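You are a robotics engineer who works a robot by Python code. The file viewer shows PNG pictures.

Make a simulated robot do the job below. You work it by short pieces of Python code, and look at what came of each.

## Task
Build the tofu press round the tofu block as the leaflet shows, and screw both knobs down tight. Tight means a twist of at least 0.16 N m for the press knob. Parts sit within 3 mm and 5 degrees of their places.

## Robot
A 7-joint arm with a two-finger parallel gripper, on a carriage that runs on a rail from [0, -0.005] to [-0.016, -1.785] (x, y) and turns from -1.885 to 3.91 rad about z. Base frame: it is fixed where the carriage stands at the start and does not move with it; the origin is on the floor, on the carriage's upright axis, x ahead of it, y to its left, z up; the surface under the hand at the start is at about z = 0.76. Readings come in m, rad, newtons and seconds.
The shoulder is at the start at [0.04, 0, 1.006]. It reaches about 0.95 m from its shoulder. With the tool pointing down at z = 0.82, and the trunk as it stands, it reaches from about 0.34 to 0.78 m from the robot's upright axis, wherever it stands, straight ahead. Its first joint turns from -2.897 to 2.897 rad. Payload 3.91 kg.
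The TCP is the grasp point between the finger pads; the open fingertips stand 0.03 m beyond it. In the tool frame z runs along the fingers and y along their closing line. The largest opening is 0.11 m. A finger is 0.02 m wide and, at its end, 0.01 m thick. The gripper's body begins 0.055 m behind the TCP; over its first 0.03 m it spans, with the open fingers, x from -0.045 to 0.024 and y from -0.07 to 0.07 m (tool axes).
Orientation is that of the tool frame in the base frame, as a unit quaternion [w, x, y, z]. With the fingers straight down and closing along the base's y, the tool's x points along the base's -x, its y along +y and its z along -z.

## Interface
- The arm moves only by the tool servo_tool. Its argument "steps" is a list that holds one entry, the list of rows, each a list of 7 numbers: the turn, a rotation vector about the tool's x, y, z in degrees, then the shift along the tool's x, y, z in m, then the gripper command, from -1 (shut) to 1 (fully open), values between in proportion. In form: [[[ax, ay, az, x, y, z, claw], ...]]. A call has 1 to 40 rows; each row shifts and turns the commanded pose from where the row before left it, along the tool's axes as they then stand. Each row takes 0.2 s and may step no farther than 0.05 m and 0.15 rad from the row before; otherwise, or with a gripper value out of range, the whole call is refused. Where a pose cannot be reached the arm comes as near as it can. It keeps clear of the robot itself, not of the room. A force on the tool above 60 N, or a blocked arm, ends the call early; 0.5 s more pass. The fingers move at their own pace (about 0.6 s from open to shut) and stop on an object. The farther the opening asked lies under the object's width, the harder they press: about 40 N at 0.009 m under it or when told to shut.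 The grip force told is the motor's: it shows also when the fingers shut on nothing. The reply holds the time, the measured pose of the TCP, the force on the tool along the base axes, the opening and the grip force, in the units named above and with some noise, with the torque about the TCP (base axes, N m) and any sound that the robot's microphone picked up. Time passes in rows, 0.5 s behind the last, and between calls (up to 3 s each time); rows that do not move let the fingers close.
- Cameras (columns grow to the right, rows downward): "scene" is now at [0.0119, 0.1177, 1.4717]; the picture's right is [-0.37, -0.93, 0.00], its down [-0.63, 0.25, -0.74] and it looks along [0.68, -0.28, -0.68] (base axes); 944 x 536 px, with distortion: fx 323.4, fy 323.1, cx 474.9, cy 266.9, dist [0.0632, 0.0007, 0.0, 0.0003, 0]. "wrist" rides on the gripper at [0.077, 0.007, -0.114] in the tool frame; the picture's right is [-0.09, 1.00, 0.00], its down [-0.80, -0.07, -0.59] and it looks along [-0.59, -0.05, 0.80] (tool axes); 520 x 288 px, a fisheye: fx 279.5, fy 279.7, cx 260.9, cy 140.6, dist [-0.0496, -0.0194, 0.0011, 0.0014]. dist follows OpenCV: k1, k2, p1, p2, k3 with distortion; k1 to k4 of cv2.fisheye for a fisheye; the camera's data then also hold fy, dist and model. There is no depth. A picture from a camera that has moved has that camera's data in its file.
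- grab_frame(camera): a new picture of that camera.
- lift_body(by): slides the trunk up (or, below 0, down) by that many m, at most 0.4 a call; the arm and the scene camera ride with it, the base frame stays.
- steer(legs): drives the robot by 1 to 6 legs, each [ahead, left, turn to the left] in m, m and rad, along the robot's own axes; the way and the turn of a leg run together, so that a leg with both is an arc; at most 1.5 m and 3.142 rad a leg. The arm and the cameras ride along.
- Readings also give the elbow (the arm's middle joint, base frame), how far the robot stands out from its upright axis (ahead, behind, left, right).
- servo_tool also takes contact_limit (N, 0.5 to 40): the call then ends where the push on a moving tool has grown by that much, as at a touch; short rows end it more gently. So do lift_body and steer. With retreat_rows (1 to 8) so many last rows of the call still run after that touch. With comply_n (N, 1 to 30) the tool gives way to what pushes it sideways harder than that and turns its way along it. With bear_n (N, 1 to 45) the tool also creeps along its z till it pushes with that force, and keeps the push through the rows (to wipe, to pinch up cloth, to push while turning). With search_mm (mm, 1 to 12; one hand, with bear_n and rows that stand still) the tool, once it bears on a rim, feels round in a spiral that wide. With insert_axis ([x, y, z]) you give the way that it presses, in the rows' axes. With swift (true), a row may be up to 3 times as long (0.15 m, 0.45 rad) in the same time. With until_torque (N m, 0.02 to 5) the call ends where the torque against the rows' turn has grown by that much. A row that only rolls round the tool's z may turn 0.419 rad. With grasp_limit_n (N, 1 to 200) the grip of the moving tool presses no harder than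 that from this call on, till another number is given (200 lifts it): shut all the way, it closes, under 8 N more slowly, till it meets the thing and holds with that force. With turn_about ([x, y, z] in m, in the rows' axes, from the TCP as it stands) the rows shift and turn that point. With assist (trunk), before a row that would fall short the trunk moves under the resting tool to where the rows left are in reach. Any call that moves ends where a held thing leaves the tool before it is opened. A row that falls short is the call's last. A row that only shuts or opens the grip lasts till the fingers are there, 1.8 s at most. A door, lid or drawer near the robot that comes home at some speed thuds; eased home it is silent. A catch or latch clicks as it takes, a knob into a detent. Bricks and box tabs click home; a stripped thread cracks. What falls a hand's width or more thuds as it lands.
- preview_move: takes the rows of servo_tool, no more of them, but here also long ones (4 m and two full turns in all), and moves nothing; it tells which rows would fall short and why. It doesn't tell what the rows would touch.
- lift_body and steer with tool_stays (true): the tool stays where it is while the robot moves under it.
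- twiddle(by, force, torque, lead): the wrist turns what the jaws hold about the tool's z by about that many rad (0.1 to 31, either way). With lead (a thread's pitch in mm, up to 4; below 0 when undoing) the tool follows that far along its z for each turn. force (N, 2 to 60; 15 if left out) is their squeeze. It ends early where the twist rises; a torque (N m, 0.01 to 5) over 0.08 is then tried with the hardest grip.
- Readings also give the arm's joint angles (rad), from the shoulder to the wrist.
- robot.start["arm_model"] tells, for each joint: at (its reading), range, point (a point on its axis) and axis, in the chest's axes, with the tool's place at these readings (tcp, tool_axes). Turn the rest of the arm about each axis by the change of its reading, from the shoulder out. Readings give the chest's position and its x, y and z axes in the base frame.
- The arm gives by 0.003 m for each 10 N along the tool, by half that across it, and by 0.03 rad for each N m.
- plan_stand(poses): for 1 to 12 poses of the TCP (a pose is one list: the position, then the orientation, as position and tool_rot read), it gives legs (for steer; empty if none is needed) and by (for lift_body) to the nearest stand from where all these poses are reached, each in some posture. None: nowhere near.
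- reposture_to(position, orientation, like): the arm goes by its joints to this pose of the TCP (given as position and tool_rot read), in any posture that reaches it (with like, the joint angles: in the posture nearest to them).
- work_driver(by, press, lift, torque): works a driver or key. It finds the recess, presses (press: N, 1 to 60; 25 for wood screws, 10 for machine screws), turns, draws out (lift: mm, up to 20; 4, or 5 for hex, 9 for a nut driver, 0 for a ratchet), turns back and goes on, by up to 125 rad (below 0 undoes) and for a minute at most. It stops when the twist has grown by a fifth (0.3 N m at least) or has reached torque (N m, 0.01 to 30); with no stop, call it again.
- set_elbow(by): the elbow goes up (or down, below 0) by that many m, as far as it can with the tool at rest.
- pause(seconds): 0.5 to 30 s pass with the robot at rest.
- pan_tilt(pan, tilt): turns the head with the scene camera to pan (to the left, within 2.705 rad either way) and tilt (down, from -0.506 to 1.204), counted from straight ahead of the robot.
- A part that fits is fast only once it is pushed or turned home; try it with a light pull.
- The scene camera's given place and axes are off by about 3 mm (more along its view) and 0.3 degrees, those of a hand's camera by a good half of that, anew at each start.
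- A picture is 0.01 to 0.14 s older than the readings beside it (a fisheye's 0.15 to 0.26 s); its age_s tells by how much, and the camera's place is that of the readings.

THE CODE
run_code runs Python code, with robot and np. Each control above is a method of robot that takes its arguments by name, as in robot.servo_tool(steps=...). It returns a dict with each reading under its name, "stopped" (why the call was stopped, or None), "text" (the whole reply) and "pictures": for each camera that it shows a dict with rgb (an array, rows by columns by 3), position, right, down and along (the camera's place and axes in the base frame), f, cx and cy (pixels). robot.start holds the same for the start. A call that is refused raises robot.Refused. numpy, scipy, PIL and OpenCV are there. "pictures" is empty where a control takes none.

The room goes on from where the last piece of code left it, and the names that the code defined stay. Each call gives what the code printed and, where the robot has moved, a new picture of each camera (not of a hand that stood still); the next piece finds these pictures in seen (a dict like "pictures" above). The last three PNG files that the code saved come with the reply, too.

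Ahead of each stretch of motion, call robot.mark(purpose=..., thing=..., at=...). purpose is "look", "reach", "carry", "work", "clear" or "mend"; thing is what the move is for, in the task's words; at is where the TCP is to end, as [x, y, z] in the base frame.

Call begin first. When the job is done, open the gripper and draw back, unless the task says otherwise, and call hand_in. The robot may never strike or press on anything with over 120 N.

Request:
begin()

```text
The code runs in /workdir/runs/start0.
clock: 0.0
position: [0.4604, -0.3529, 1.1035]
tool_rot: [0.0, 0.0, 1.0, 0.0]
contact_force: [-0.1, -0.4, 0.1]
ft_torque: [0.0, -0.02, -0.02]
gripper_width: 0.1101
grasp_force: 0.1
joint angles: [0.761, 0.415, 0.093, 1.346, -0.038, 1.382, -0.67]
elbow: [0.1788, -0.1248, 1.3365]
trunk travel left (down, up): [-0.451, 0.139]
robot x, y, heading: [-0.003, -0.002, 0.002]
stands out: [0.515, 0.209, 0.242, 1.995]
chest position: [0.0003, -0.0001, 1.0066]
chest axes: [[1.0, 0.0, 0.0], [0.0, 1.0, 0.0], [0.0, 0.0, 1.0]]
head pan, tilt: [-0.384, 0.742]
at 0 s; pictures: scene, wrist
```

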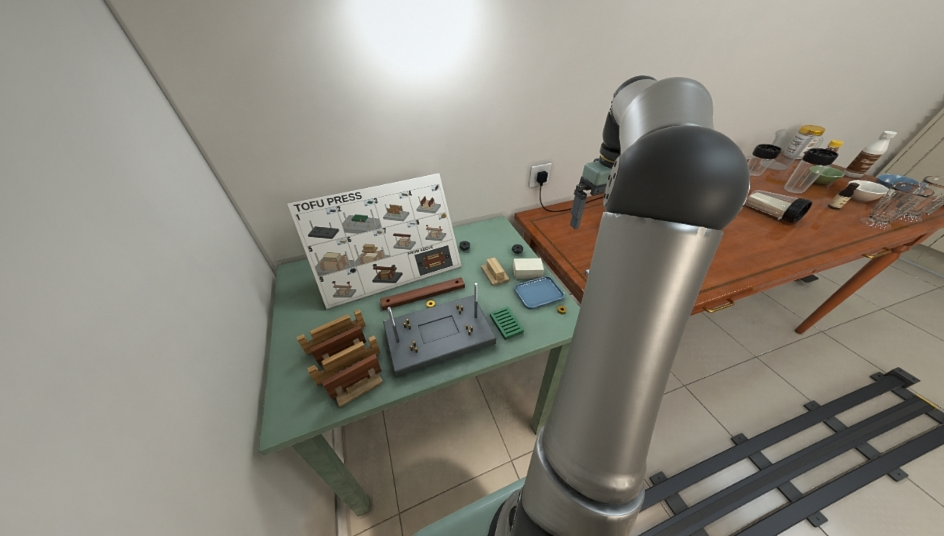

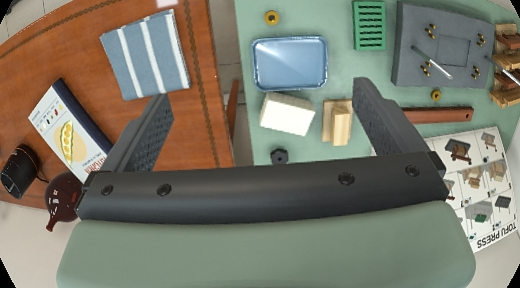

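```python
import cv2, numpy as np
from PIL import Image
print(robot.start.keys())
for k,v in robot.start.items():
    if k not in('pictures',): print(k, v)
for c,p in robot.start['pictures'].items():
    print(c,{k:v for k,v in p.items() if k!='rgb'})
def crop(p,x0,y0,x1,y1,s,name):
    im=p['rgb'] if isinstance(p,dict) else p
    im=np.ascontiguousarray(im[y0:y1,x0:x1]).astype(np.uint8)
    im=cv2.resize(im,None,fx=s,fy=s,interpolation=cv2.INTER_CUBIC)
    Image.fromarray(im).save(name)
p=robot.start['pictures']['scene']
crop(p,280,165,475,315,7,'a.png')
crop(p,280,225,590,415,5,'b.png')
```

```text
dict_keys(['stopped', 'text', 'clock', 'position', 'tool_rot', 'contact_force', 'ft_torque', 'gripper_width', 'grasp_force', 'joint angles', 'elbow', 'trunk travel left (down, up)', 'robot x, y, heading', 'stands out', 'chest position', 'chest axes', 'head pan, tilt', 'pictures', 'arm_model'])
stopped None
text clock: 0.0
position: [0.4604, -0.3529, 1.1035]
tool_rot: [0.0, 0.0, 1.0, 0.0]
contact_force: [-0.1, -0.4, 0.1]
ft_torque: [0.0, -0.02, -0.02]
gripper_width: 0.1101
grasp_force: 0.1
joint angles: [0.761, 0.415, 0.093, 1.346, -0.038, 1.382, -0.67]
elbow: [0.1788, -0.1248, 1.3365]
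trunk travel left (down, up): [-0.451, 0.139]
robot x, y, heading: [-0.003, -0.002, 0.002]
stands out: [0.515, 0.209, 0.242, 1.995]
chest position: [0.0003, -0.0001, 1.0066]
chest axes: [[1.0, 0.0, 0.0], [0.0, 1.0, 0.0], [0.0, 0.0, 1.0]]
head pan, tilt: [-0.384, 0.742]
clock 0.0
position [0.4604, -0.3529, 1.1035]
tool_rot [0.0, 0.0, 1.0, 0.0]
contact_force [-0.1, -0.4, 0.1]
ft_torque [0.0, -0.02, -0.02]
gripper_width 0.1101
grasp_force 0.1
joint angles [0.761, 0.415, 0.093, 1.346, -0.038, 1.382, -0.67]
elbow [0.1788, -0.1248, 1.3365]
trunk travel left (down, up) [-0.451, 0.139]
robot x, y, heading [-0.003, -0.002, 0.002]
stands out [0.515, 0.209, 0.242, 1.995]
chest position [0.0003, -0.0001, 1.0066]
chest axes [[1.0, 0.0, 0.0], [0.0, 1.0, 0.0], [0.0, 0.0, 1.0]]
head pan, tilt [-0.384, 0.742]
arm_model {'at': [0.76166, 0.41574, 0.09215, 1.3453, -0.03787, 1.38213, -0.67021], 'range': [[-2.86234, 2.86234], [-1.46608, 2.05949], [-2.56563, 2.56563], [0.03491, 2.56563], [-2.86234, 2.86234], [-2.00713, 2.00713], [-3.00197, 3.00197]], 'point': [[0.04, 0.0, -0.16], [0.04, 0.0, 0.0], [0.0733, -0.0318, 0.1043], [0.1784, -0.1272, 0.3324], [0.2717, -0.203, 0.3479], [0.4601, -0.3524, 0.302], [0.4601, -0.3524, 0.232]], 'axis': [[0.0, 0.0, -1.0], [0.6902, 0.7237, 0.0], [0.2923, -0.2787, 0.9148], [0.6263, 0.7787, 0.0371], [0.7697, -0.6102, -0.1875], [0.6212, 0.7836, -0.0001], [0.0, -0.0001, -1.0]], 'slides': [False, False, False, False, False, False, False], 'tcp': [0.4601, -0.3524, 0.097], 'tool_axes': [[-1.0, 0.0001, 0.0], [0.0001, 1.0, -0.0001], [0.0, -0.0001, -1.0]]}
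scene {'position': array([0.0119, 0.1177, 1.4717]), 'right': array([-0.3748, -0.9271,  0.    ]), 'down': array([-0.6259,  0.253 , -0.7377]), 'along': array([ 0.6839, -0.2765, -0.6751]), 'f': 323.4, 'cx': 474.9, 'cy': 266.9, 'fy': 323.1, 'dist': array([0.0632, 0.0007, 0.    , 0.0003, 0.    ]), 'model': 'radial', 'age_s': 0.047}
wrist {'position': array([ 0.3827, -0.3456,  1.2179]), 'right': array([8.820e-02, 9.961e-01, 3.000e-04]), 'down': array([ 0.8012, -0.0711,  0.5942]), 'along': array([ 0.5919, -0.0523, -0.8043]), 'f': 279.5, 'cx': 260.9, 'cy': 140.6, 'fy': 279.7, 'dist': array([-0.0496, -0.0194,  0.0011,  0.0014]), 'model': 'fisheye', 'age_s': 0.223}
at 0 s; pictures: a.png, b.png
```

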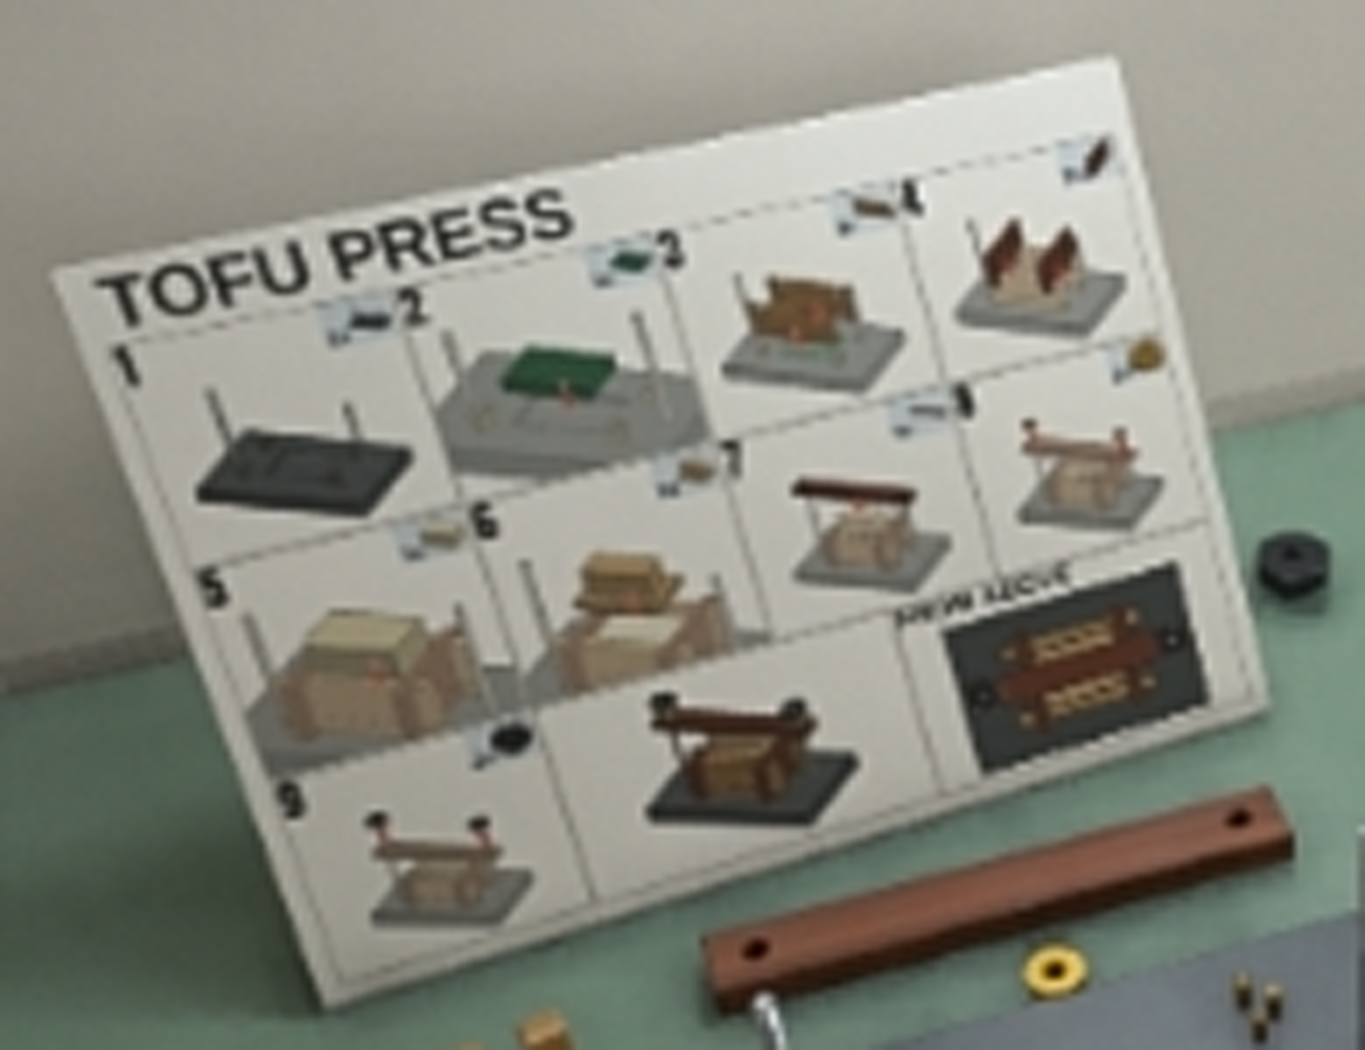

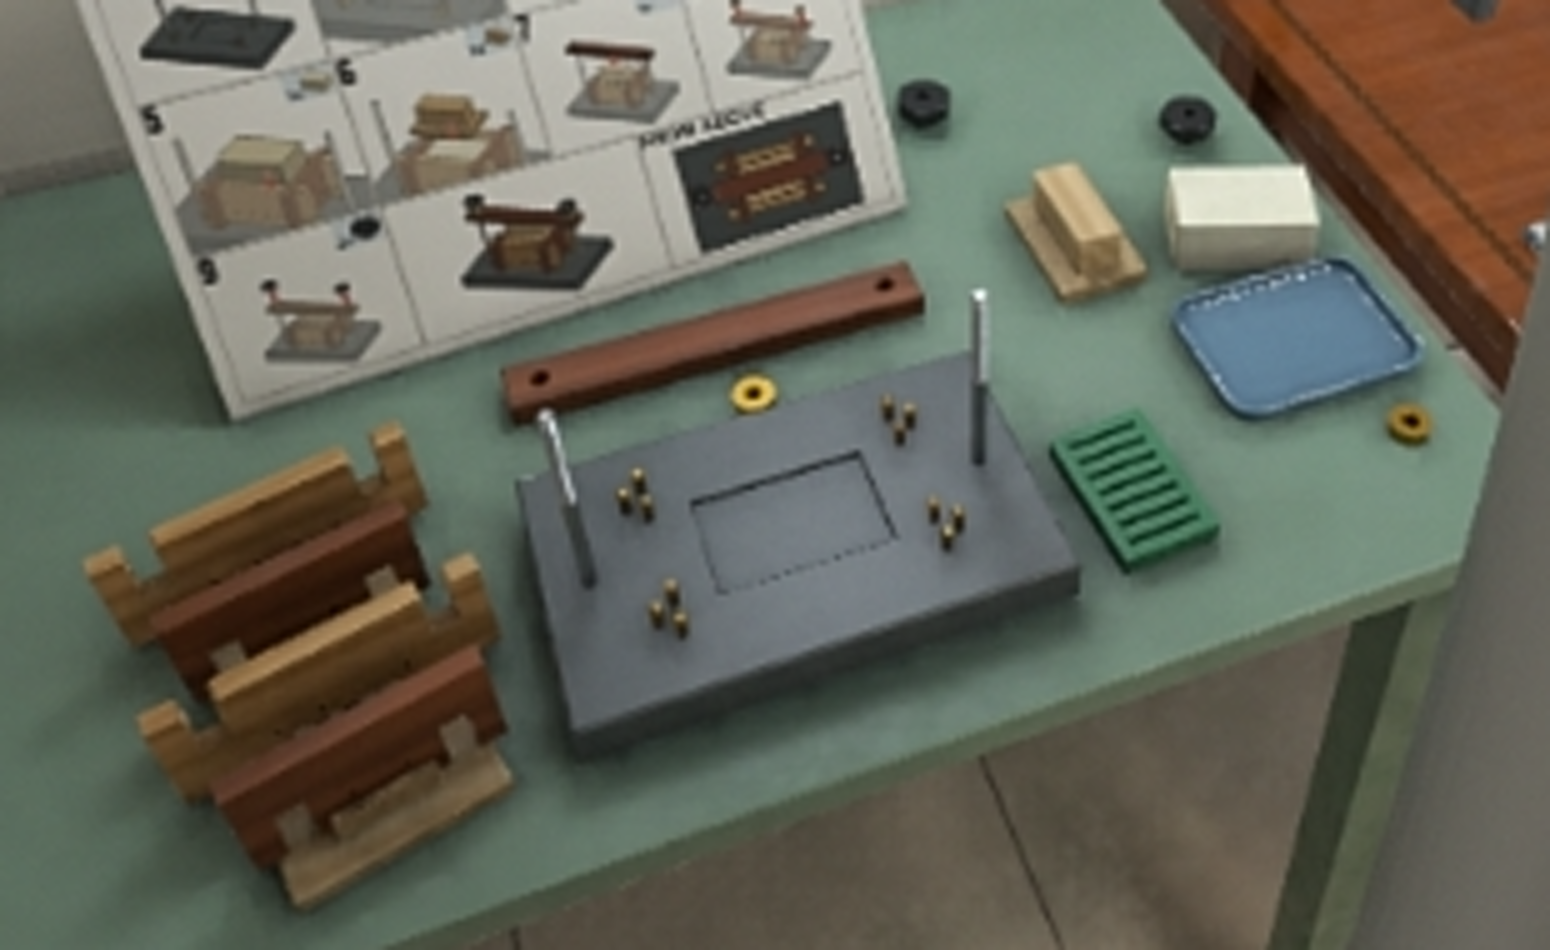

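```python
from scipy.spatial.transform import Rotation as Rot
def avg(cam,n=8):
    ps=[robot.grab_frame(camera=cam) for _ in range(n)]
    ps=[q['pictures'][cam] for q in ps]
    p=dict(ps[-1]); p['rgb']=np.mean([q['rgb'].astype(np.float32) for q in ps],0)
    return p
r=robot.grab_frame(camera='scene'); print(r.keys(), r['text'])
S0=avg('scene',12); W0=avg('wrist',12)
def crop(p,x0,y0,x1,y1,s,name,gamma=1.0):
    im=p['rgb'] if isinstance(p,dict) else p
    im=np.ascontiguousarray(im[y0:y1,x0:x1]).astype(np.float32)
    im=cv2.resize(im,None,fx=s,fy=s,interpolation=cv2.INTER_CUBIC)
    im=255*(np.clip(im,0,255)/255)**gamma
    Image.fromarray(im.astype(np.uint8)).save(name)
def camR(p): return np.stack([p['right'],p['down'],p['along']],0).astype(float)
def Kmat(p): return np.array([[p['f'],0,p['cx']],[0,p.get('fy',p['f']),p['cy']],[0,0,1.]])
def proj(p,X):
    X=np.atleast_2d(np.array(X,float)); Xc=(X-p['position'])@camR(p).T
    if p['model']=='fisheye':
        uv,_=cv2.fisheye.projectPoints(Xc[None],np.zeros(3),np.zeros(3),Kmat(p),np.array(p['dist'],float))
    else:
        uv,_=cv2.projectPoints(Xc,np.zeros(3),np.zeros(3),Kmat(p),np.array(p['dist'],float))
    return uv.reshape(-1,2)
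def ray(p,uv):
    uv=np.array(uv,float).reshape(-1,1,2)
    if p['model']=='fisheye': n=cv2.fisheye.undistortPoints(uv,Kmat(p),np.array(p['dist'],float))
    else: n=cv2.undistortPointsIter(uv,Kmat(p),np.array(p['dist'],float),None,None,(3,50,1e-9))
    n=n.reshape(-1,2); d=np.c_[n,np.ones(len(n))]@camR(p)
    return d/np.linalg.norm(d,axis=1,keepdims=True)
def onz(p,uv,z):
    d=ray(p,uv); o=np.array(p['position'],float)
    return o+d*((z-o[2])/d[:,2])[:,None]
def tri(obs):
    A=np.zeros((3,3));b=np.zeros(3)
    for p,uv in obs:
        d=ray(p,uv)[0];M=np.eye(3)-np.outer(d,d);A+=M;b+=M@np.array(p['position'])
    X=np.linalg.solve(A,b)
    return X,[np.round(proj(p,X)[0]-uv,1) for p,uv in obs]
np.set_printoptions(precision=4,suppress=True,linewidth=150)
crop(S0,280,165,475,315,7,'a.png')
crop(S0,285,295,415,415,9,'b.png',0.8)
crop(W0,230,0,520,260,4,'c.png')
```

```text
dict_keys(['stopped', 'text', 'taken', 'pictures']) taken
at 0 s; pictures: a.png, b.png, c.png
```

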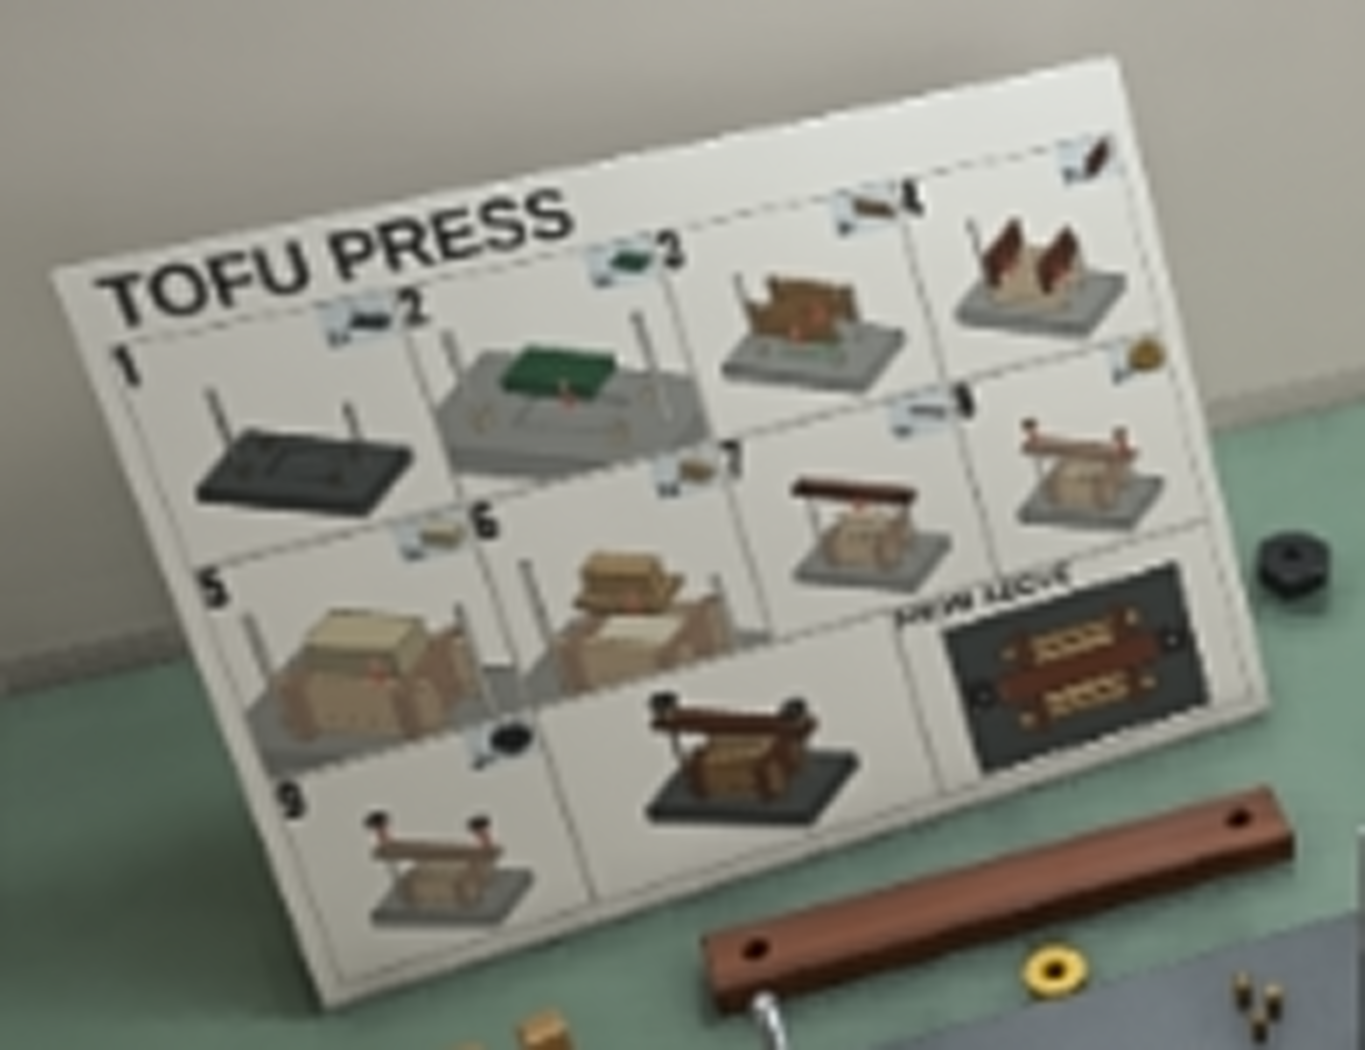

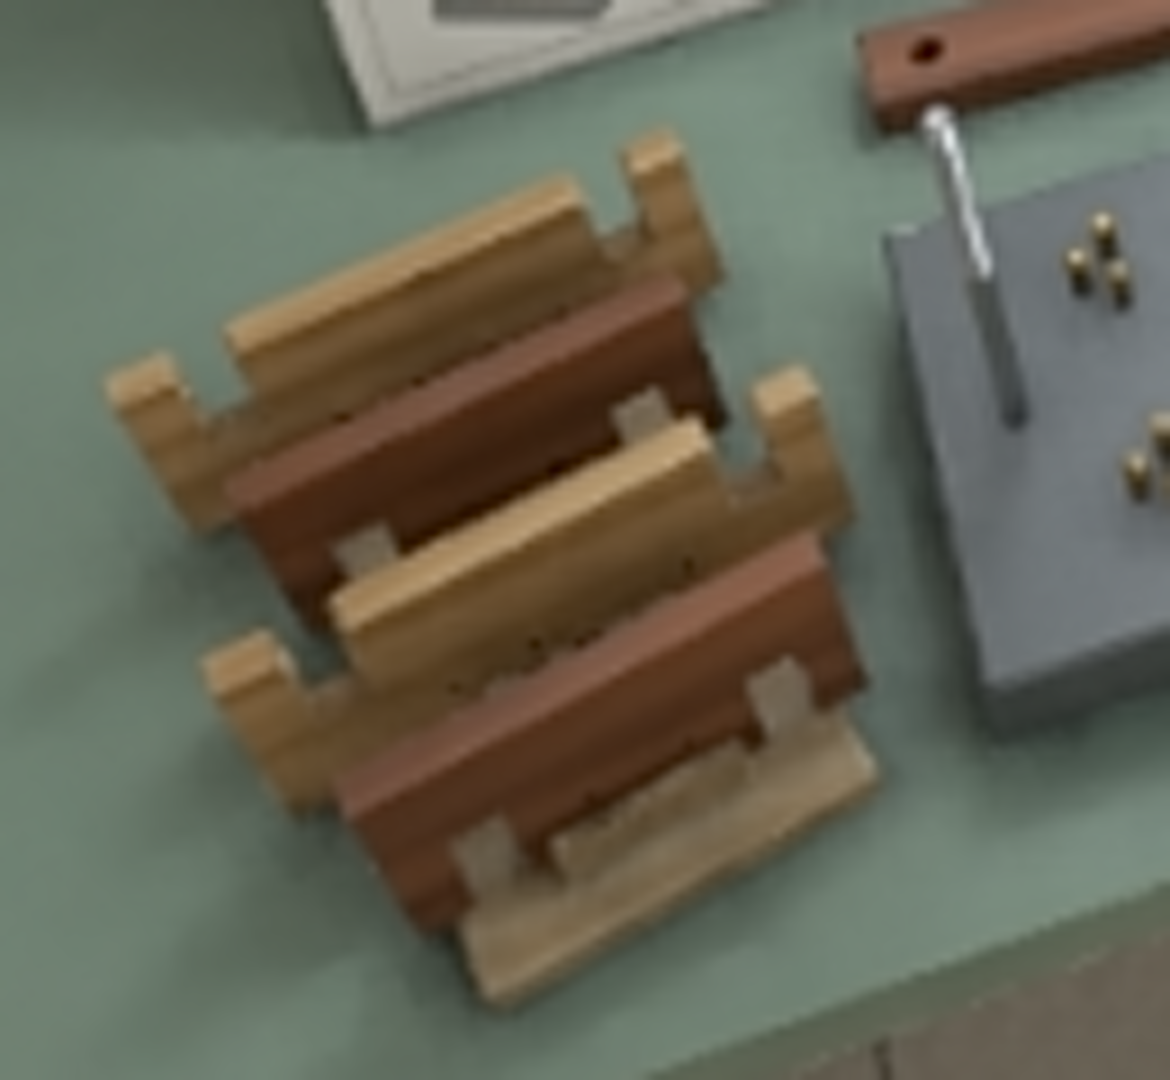

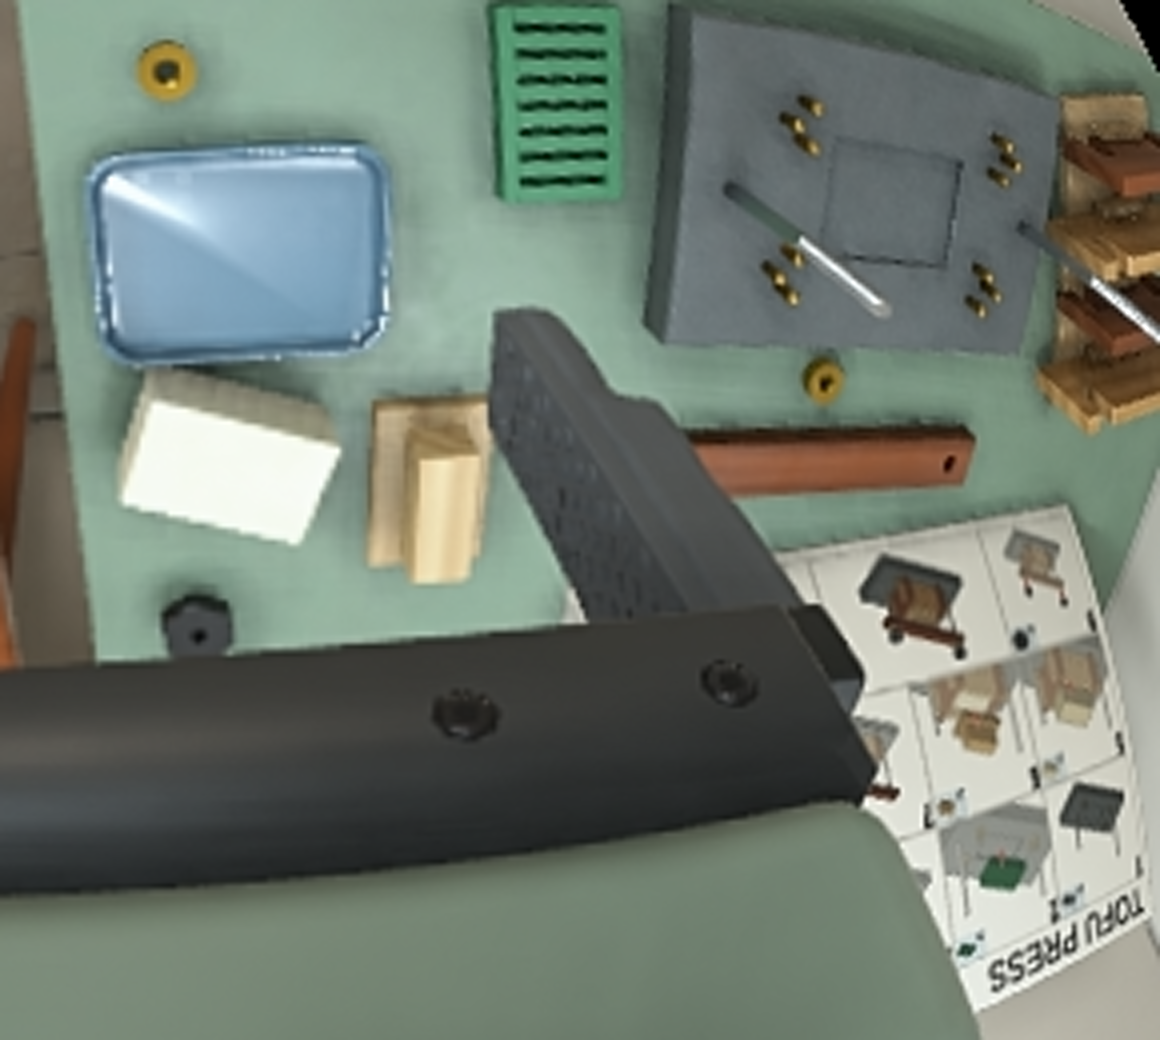

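```python
def uc(x0,y0,s): return lambda u,v:np.array([x0+(u+.5)/s-.5,y0+(v+.5)/s-.5])
a=uc(280,225,5); b=uc(230,0,4)
P={'wash1':((1410,421),(167,70)),'wash2':((754,392),(824,382)),'postR top':((979,294),(884,310)),'postR bot':((979,461),(732,190)),
'postL bot':((589,583),(1024,228)),'base NR':((1080,566),(692,12)),'base NRbot':((1078,594),(670,3)),'base FR':((972,350),(665,343)),'base FL':((516,480),(1020,355)),'base NL':((574,733),(1060,98)),
'pocket FL':((692,501),(948,267)),'pocket FR':((861,452),(822,255)),'pocket NL':((722,593),(963,160)),'pocket NR':((897,540),(835,135)),
'bar holeL':((540,377),(949,463)),'knobR':((1188,112),(198,635)),
'tofu FL':((1169,167),(299,545)),'tofu FR':((1305,165),(119,499)),'tofu NL':((1179,224),(341,447)),'tofu NR':((1319,222),(155,402)),
'lid topFL':((1033,172),(470,582)),'lid topNR':((1121,232),(418,460)),'lid topNL':((1081,241),(478,456)),'lid plateNR':((1146,268),(375,402)),
'grate FL':((1050,442),(624,197)),'grate FR':((1139,409),(505,203)),'grate NR':((1220,524),(497,8)),'grate NL':((1128,556),(622,8))}
for k,(s,w) in P.items():
    X,e=tri([(S0,a(*s)),(W0,b(*w))]); print(k,X,e)
c=uc(285,295,9)
print('table corners',onz(S0,[(260,449),(276,263),(509,214),(580,312)],0.76))
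print('leaflet',onz(S0,[(327,309),(461,266)],0.76))
print('walls',onz(S0,[c(110,385),c(680,140),c(230,495),c(690,290),c(205,665),c(815,375),c(340,805),c(825,555)],0.82))
```

```text
wash1 [ 0.4731 -0.3351  0.7629] [array([0.7, 0.4]), array([0.8, 1. ])]
wash2 [0.6294 0.005  0.7671] [array([0.2, 0.4]), array([0.2, 0.6])]
postR top [ 0.5181 -0.0887  0.9167] [array([0.2, 0.3]), array([0.2, 0.5])]
postR bot [ 0.5177 -0.0887  0.7907] [array([0.2, 0.2]), array([0.2, 0.4])]
postL bot [0.518  0.1192 0.7934] [array([0.1, 0.2]), array([0.1, 0.2])]
base NR [ 0.4385 -0.1125  0.7865] [array([0.5, 0.5]), array([0.5, 0.9])]
base NRbot [ 0.4382 -0.1121  0.7634] [array([0.4, 0.4]), array([0.4, 0.7])]
base FR [ 0.5943 -0.1152  0.7901] [array([0.1, 0.1]), array([0.1, 0.2])]
base FL [0.5958 0.141  0.7927] [array([0.2, 0.3]), array([0.1, 0.4])]
base NL [0.4395 0.1415 0.7925] [array([0.5, 0.7]), array([0.4, 0.8])]
pocket FL [0.5469 0.0596 0.7933] [array([0.2, 0.4]), array([0.2, 0.5])]
pocket FR [ 0.5459 -0.0319  0.7926] [array([0.1, 0.1]), array([0.1, 0.2])]
pocket NL [0.4875 0.0599 0.7923] [array([0.3, 0.4]), array([0.2, 0.5])]
pocket NR [ 0.4861 -0.031   0.7905] [array([0.3, 0.3]), array([0.2, 0.5])]
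bar holeL [0.6771 0.1159 0.7778] [array([0.2, 0.3]), array([0.1, 0.4])]
knobR [ 0.7593 -0.3408  0.7729] [array([-0., -0.]), array([-0., -0.])]
tofu FL [ 0.6922 -0.2905  0.7928] [array([0.1, 0.1]), array([0. , 0.2])]
tofu FR [ 0.6607 -0.3724  0.7922] [array([0.3, 0.3]), array([0.3, 0.7])]
tofu NL [ 0.64   -0.2712  0.7938] [array([0.2, 0.3]), array([0.2, 0.6])]
tofu NR [ 0.6112 -0.3525  0.7925] [array([0.2, 0.2]), array([0.1, 0.3])]
lid topFL [ 0.7167 -0.2055  0.7979] [array([-0.1, -0.2]), array([-0.2, -0.4])]
lid topNR [ 0.6487 -0.2353  0.7932] [array([0., 0.]), array([-0. ,  0.1])]
lid topNL [ 0.6464 -0.2074  0.797 ] [array([0.1, 0.1]), array([0.1, 0.3])]
lid plateNR [ 0.635  -0.2496  0.7665] [array([0.6, 0.7]), array([0.6, 1.4])]
grate FL [ 0.5296 -0.1359  0.7717] [array([0.1, 0.1]), array([0.1, 0.3])]
grate FR [ 0.5343 -0.1933  0.7694] [array([0.2, 0.2]), array([0.1, 0.3])]
grate NR [ 0.4462 -0.1979  0.7697] [array([0.4, 0.3]), array([0.4, 0.6])]
grate NL [ 0.4418 -0.1418  0.7754] [array([0.6, 0.5]), array([0.6, 0.9])]
table corners [[ 0.3996  0.4163  0.76  ]
 [ 0.991   0.4148  0.76  ]
 [ 0.9701 -0.4153  0.76  ]
 [ 0.4481 -0.3771  0.76  ]]
leaflet [[ 0.726   0.2789  0.76  ]
 [ 0.754  -0.1333  0.76  ]]
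walls [[0.6009 0.3351 0.82  ]
 [0.6298 0.1879 0.82  ]
 [0.553  0.3074 0.82  ]
 [0.5744 0.1923 0.82  ]
 [0.5043 0.3138 0.82  ]
 [0.5331 0.1655 0.82  ]
 [0.4536 0.2858 0.82  ]
 [0.477  0.1718 0.82  ]]
at 0 s; pictures: none, as the robot has not moved
```

```python
def ortho(p,z,x0,x1,y0,y1,res,name=None,grid=0.05,gamma=1.0):
    xs=np.arange(x1,x0,-res); ys=np.arange(y1,y0,-res)
    Y,X=np.meshgrid(ys,xs); Pn=np.c_[X.ravel(),Y.ravel(),np.full(X.size,z)]
    uv=fproj(p,Pn).astype(np.float32).reshape(X.shape+(2,))
    im=cv2.remap(p['rgb'].astype(np.float32),uv[...,0],uv[...,1],cv2.INTER_CUBIC)
    im=(255*(np.clip(im,0,255)/255)**gamma).astype(np.uint8).copy()
    if grid:
        for x in np.arange(np.ceil(x0/grid)*grid,x1,grid):
            v=int(round((x1-x)/res)); cv2.line(im,(0,v),(12,v),(255,0,0),1); cv2.putText(im,'%.3f'%x,(14,v+4),0,0.4,(255,0,0),1)
            for y in np.arange(np.ceil(y0/grid)*grid,y1,grid):
                u=int(round((y1-y)/res)); cv2.drawMarker(im,(u,v),(255,0,0),cv2.MARKER_CROSS,5,1)
        for y in np.arange(np.ceil(y0/grid)*grid,y1,grid):
            u=int(round((y1-y)/res)); cv2.line(im,(u,0),(u,12),(255,0,0),1); cv2.putText(im,'%.3f'%y,(u-20,24),0,0.4,(255,0,0),1)
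    if name: Image.fromarray(im).save(name)
    return im
def fproj(p,X):
    Xc=(np.atleast_2d(X)-p['position'])@camR(p).T; d=p['dist']
    if p['model']=='fisheye':
        r=np.hypot(Xc[:,0],Xc[:,1])+1e-12; t=np.arctan2(r,Xc[:,2]); td=t*(1+d[0]*t**2+d[1]*t**4+d[2]*t**6+d[3]*t**8)
        x=Xc[:,0]/r*td; y=Xc[:,1]/r*td
    else:
        a_=Xc[:,0]/Xc[:,2]; b_=Xc[:,1]/Xc[:,2]; r2=a_*a_+b_*b_; k=1+d[0]*r2+d[1]*r2**2+d[4]*r2**3
        x=a_*k+2*d[2]*a_*b_+d[3]*(r2+2*a_*a_); y=b_*k+d[2]*(r2+2*b_*b_)+2*d[3]*a_*b_
    return np.c_[p['f']*x+p['cx'],p['fy']*y+p['cy']]
ortho(S0,0.775,0.38,0.92,-0.42,0.40,0.0006,'a.png')
print('knobL',onz(S0,[a(924,96)],0.778),'knobR',onz(S0,[a(1188,112)],0.778))
# leaflet flatten
l=uc(280,165,7)
src=np.float32([l(52,272),l(1114,54),l(1270,710),l(328,1008)])
H=cv2.getPerspectiveTransform(np.float32([[0,0],[1600,0],[1600,1130],[0,1130]]),src)
im=cv2.warpPerspective(S0['rgb'].astype(np.float32),H,(1600,1130),flags=cv2.INTER_LANCZOS4|cv2.WARP_INVERSE_MAP)
Image.fromarray(np.clip(im*1.15,0,255).astype(np.uint8)).save('b.png')
for pos in ([0.76,-0.341,0.795],[0.82,-0.18,0.795],[0.615,0.26,0.82]):
    try: print(pos,robot.plan_stand(poses=[pos+[0,0,1,0]])['text'])
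    except Exception as e: print(e)
```

```text
knobL [[ 0.8376 -0.1771  0.778 ]] knobR [[ 0.7538 -0.3374  0.778 ]]
[0.76, -0.341, 0.795] legs: None
by: None
[0.82, -0.18, 0.795] legs: None
by: None
[0.615, 0.26, 0.82] legs: []
by: 0.0
at 0 s; pictures: scene, wrist, a.png, b.png
```

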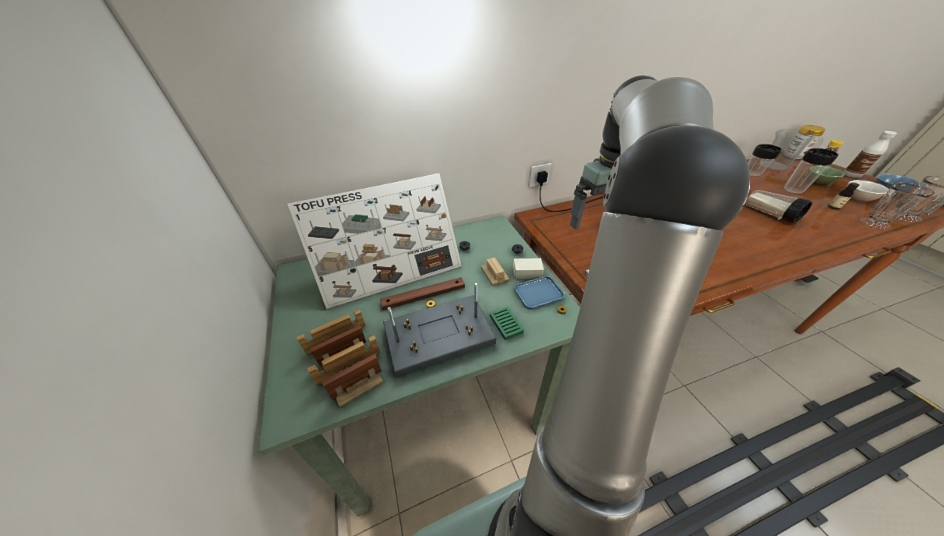

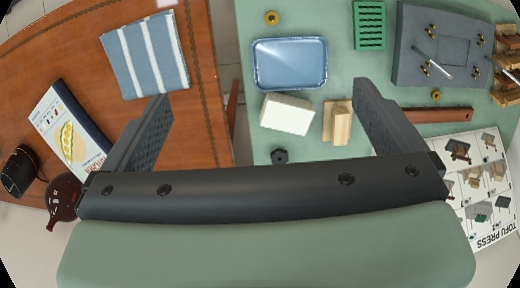

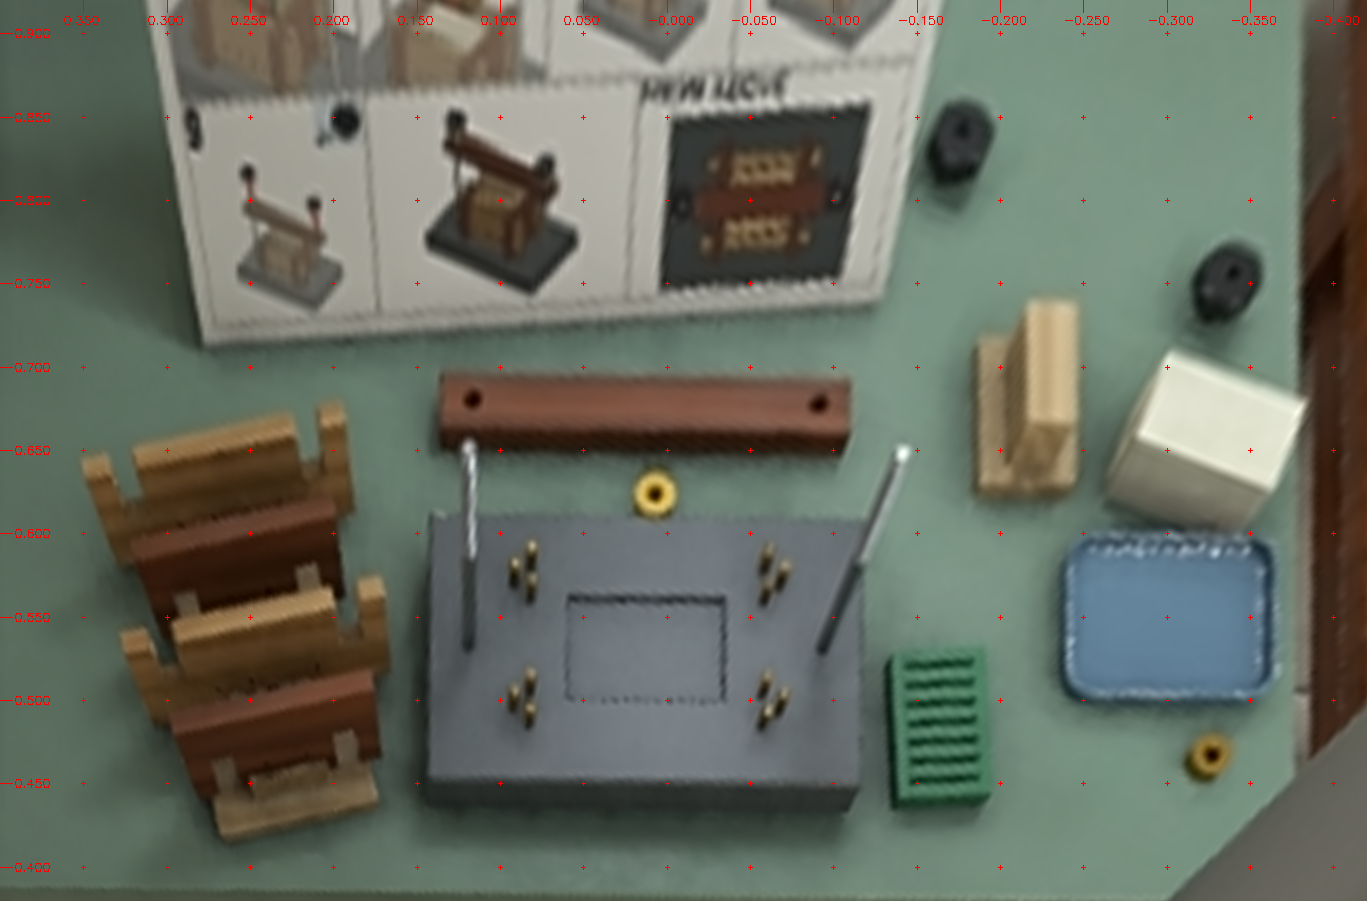

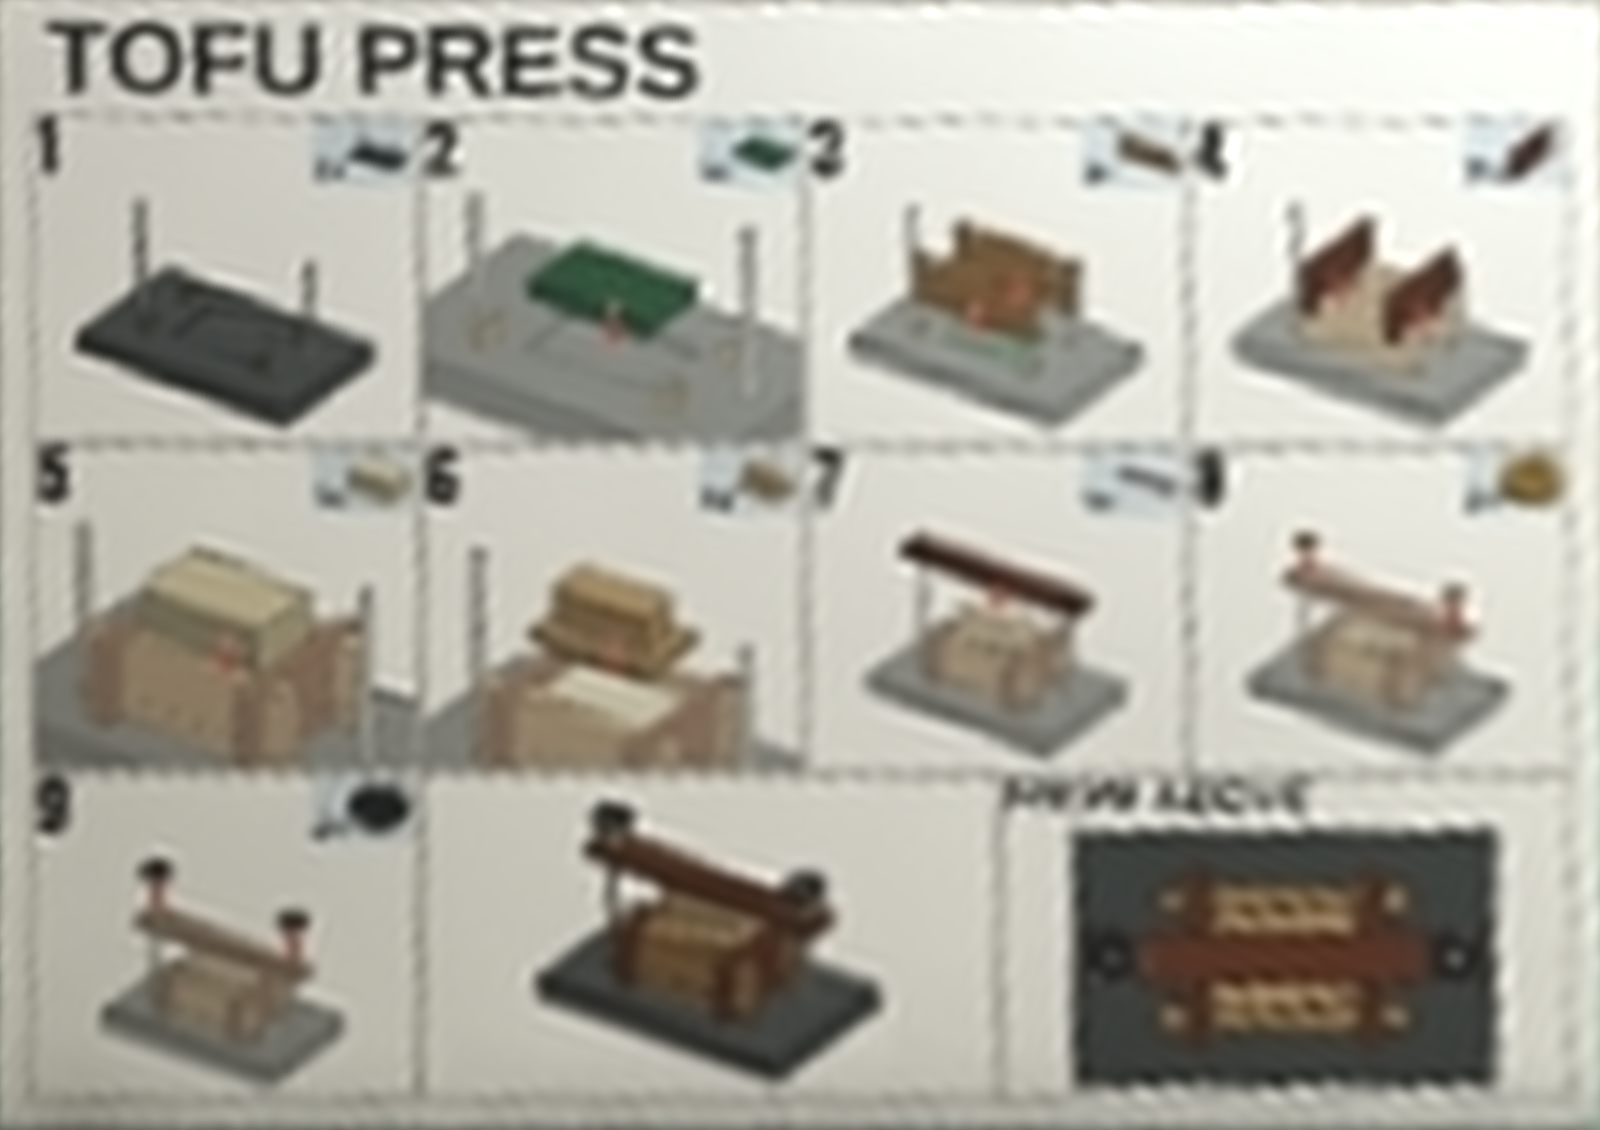

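```python
for i in range(4):
    q=robot.grab_frame(camera='wrist')['pictures']['wrist']; print(q['position'],q['along'],q['age_s'])
from scipy.spatial.transform import Slerp
RD=Rot.from_quat([0,1,0,0])
def Ryaw(deg,tilt=0): return Rot.from_euler('z',deg,degrees=True)*Rot.from_euler('y',-tilt,degrees=True)*RD
def q2R(q): return Rot.from_quat([q[1],q[2],q[3],q[0]])
def R2q(R): q=R.as_quat(); return [q[3],q[0],q[1],q[2]]
def claw(w): return float(np.clip(w/0.055-1,-1,1))
class St: pass
st=St(); st.p=np.array(robot.start['position']); st.R=RD; st.g=1.0; st.last=robot.start
def mkrows(poses,p=None,R=None):
    p=st.p if p is None else p; R=st.R if R is None else R; rows=[]
    for (p2,R2,g) in poses:
        rows.append([float(x) for x in list((R.inv()*R2).as_rotvec(degrees=True))+list(R.inv().apply(p2-p))+[g]]); p,R=p2,R2
    return rows
def plan(wps,v=0.035,w=0.13,blend=0.03,ease=True):
    """wps: list of (pos,R,grip); rounded corners, eased ends"""
    pts=[(st.p,st.R,st.g)]+[(np.array(p,float),R,g) for p,R,g in wps]
    P=[];Q=[];G=[];T=[0]
    for (p1,R1,g1),(p2,R2,g2) in zip(pts[:-1],pts[1:]):
        T.append(T[-1]+max(np.linalg.norm(p2-p1)/v,(R1.inv()*R2).magnitude()/w,1e-3))
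    ts=np.linspace(0,T[-1],600); pp=np.array([p for p,_,_ in pts])
    Pd=np.stack([np.interp(ts,T,pp[:,i]) for i in range(3)],1)
    Qd=Slerp(T,Rot.concatenate([R for _,R,_ in pts]))(ts).as_quat()
    for i in range(1,len(Qd)):
        if Qd[i]@Qd[i-1]<0: Qd[i]*=-1
    Gd=np.interp(ts,T,[g for _,_,g in pts])
    k=int(min(blend/v/2/(ts[1]),250))
    if k>0 and len(wps)>1:
        def sm(A):
            B=np.vstack([2*A[0]-A[k:0:-1],A,2*A[-1]-A[-2:-k-2:-1]]); ker=np.ones(2*k+1)/(2*k+1)
            return np.stack([np.convolve(B[:,i],ker,'valid') for i in range(A.shape[1])],1)
        Pd=sm(Pd);Qd=sm(Qd)
    n=max(int(np.ceil(T[-1]+(1.2 if ease else 0))),1)
    sp=np.ones(n)
    if ease and n>=4: sp[0]=0.5;sp[-1]=0.35
    s=np.cumsum(sp)/sp.sum()*T[-1]
    out=[]
    for t in s:
        out.append((np.array([np.interp(t,ts,Pd[:,i]) for i in range(3)]),Rot.from_quat([np.interp(t,ts,Qd[:,i]) for i in range(4)]),float(np.interp(t,ts,Gd))))
    out[-1]=pts[-1]
    return out
def yawof(R): x=R.apply([-1,0,0]); return np.degrees(np.arctan2(x[1],x[0]))
def report(r):
    R=q2R(r['tool_rot'])
    print('t',r['clock'],'pos',r['position'],'err mm',np.round((np.array(r['position'])-st.p)*1e3,1),'rot err deg',np.round((R*st.R.inv()).as_rotvec(degrees=True),2),'F',r['contact_force'],'T',r['ft_torque'],'w',r['gripper_width'],'gf',r['grasp_force'],'stopped',r['stopped'])
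    ex=[l for l in r['text'].split('\n') if l.split(':')[0] not in ('clock','position','tool_rot','contact_force','ft_torque','gripper_width','grasp_force','elbow','trunk travel left (down, up)','robot x, y, heading','stands out','chest axes','head pan, tilt')]
    print('   ',ex)
def run(poses,hold=0,**kw):
    poses=list(poses)+[poses[-1]]*hold
    r=robot.servo_tool(steps=[mkrows(poses)],**kw)
    st.p,st.R,st.g=poses[-1]; st.last=r; report(r)
    if r['stopped']: st.p=np.array(r['position']); st.R=q2R(r['tool_rot'])
    return r
def go(wps,v=0.035,w=0.13,blend=0.03,hold=0,ease=True,**kw): return run(plan(wps,v,w,blend,ease),hold,**kw)
def prev(wps,v=0.035,w=0.13,blend=0.03):
    print(robot.preview_move(steps=[mkrows(plan(wps,v,w,blend))])['text'])
crop(S0,555,130,645,240,8,'a.png',0.8)
crop(W0,0,0,520,288,3,'b.png',0.8)
prev([([0.488,-0.167,1.0],Ryaw(87),1),([0.488,-0.167,0.80],Ryaw(87),1)])
```

```text
[ 0.3827 -0.3456  1.2179] [ 0.5919 -0.0523 -0.8043] 0.223
[ 0.3827 -0.3456  1.2179] [ 0.5919 -0.0523 -0.8043] 0.223
[ 0.3827 -0.3456  1.2179] [ 0.5919 -0.0523 -0.8043] 0.223
[ 0.3827 -0.3456  1.2179] [ 0.5919 -0.0523 -0.8043] 0.223
every row is in reach
at 0 s; pictures: scene, wrist, a.png, b.png
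```

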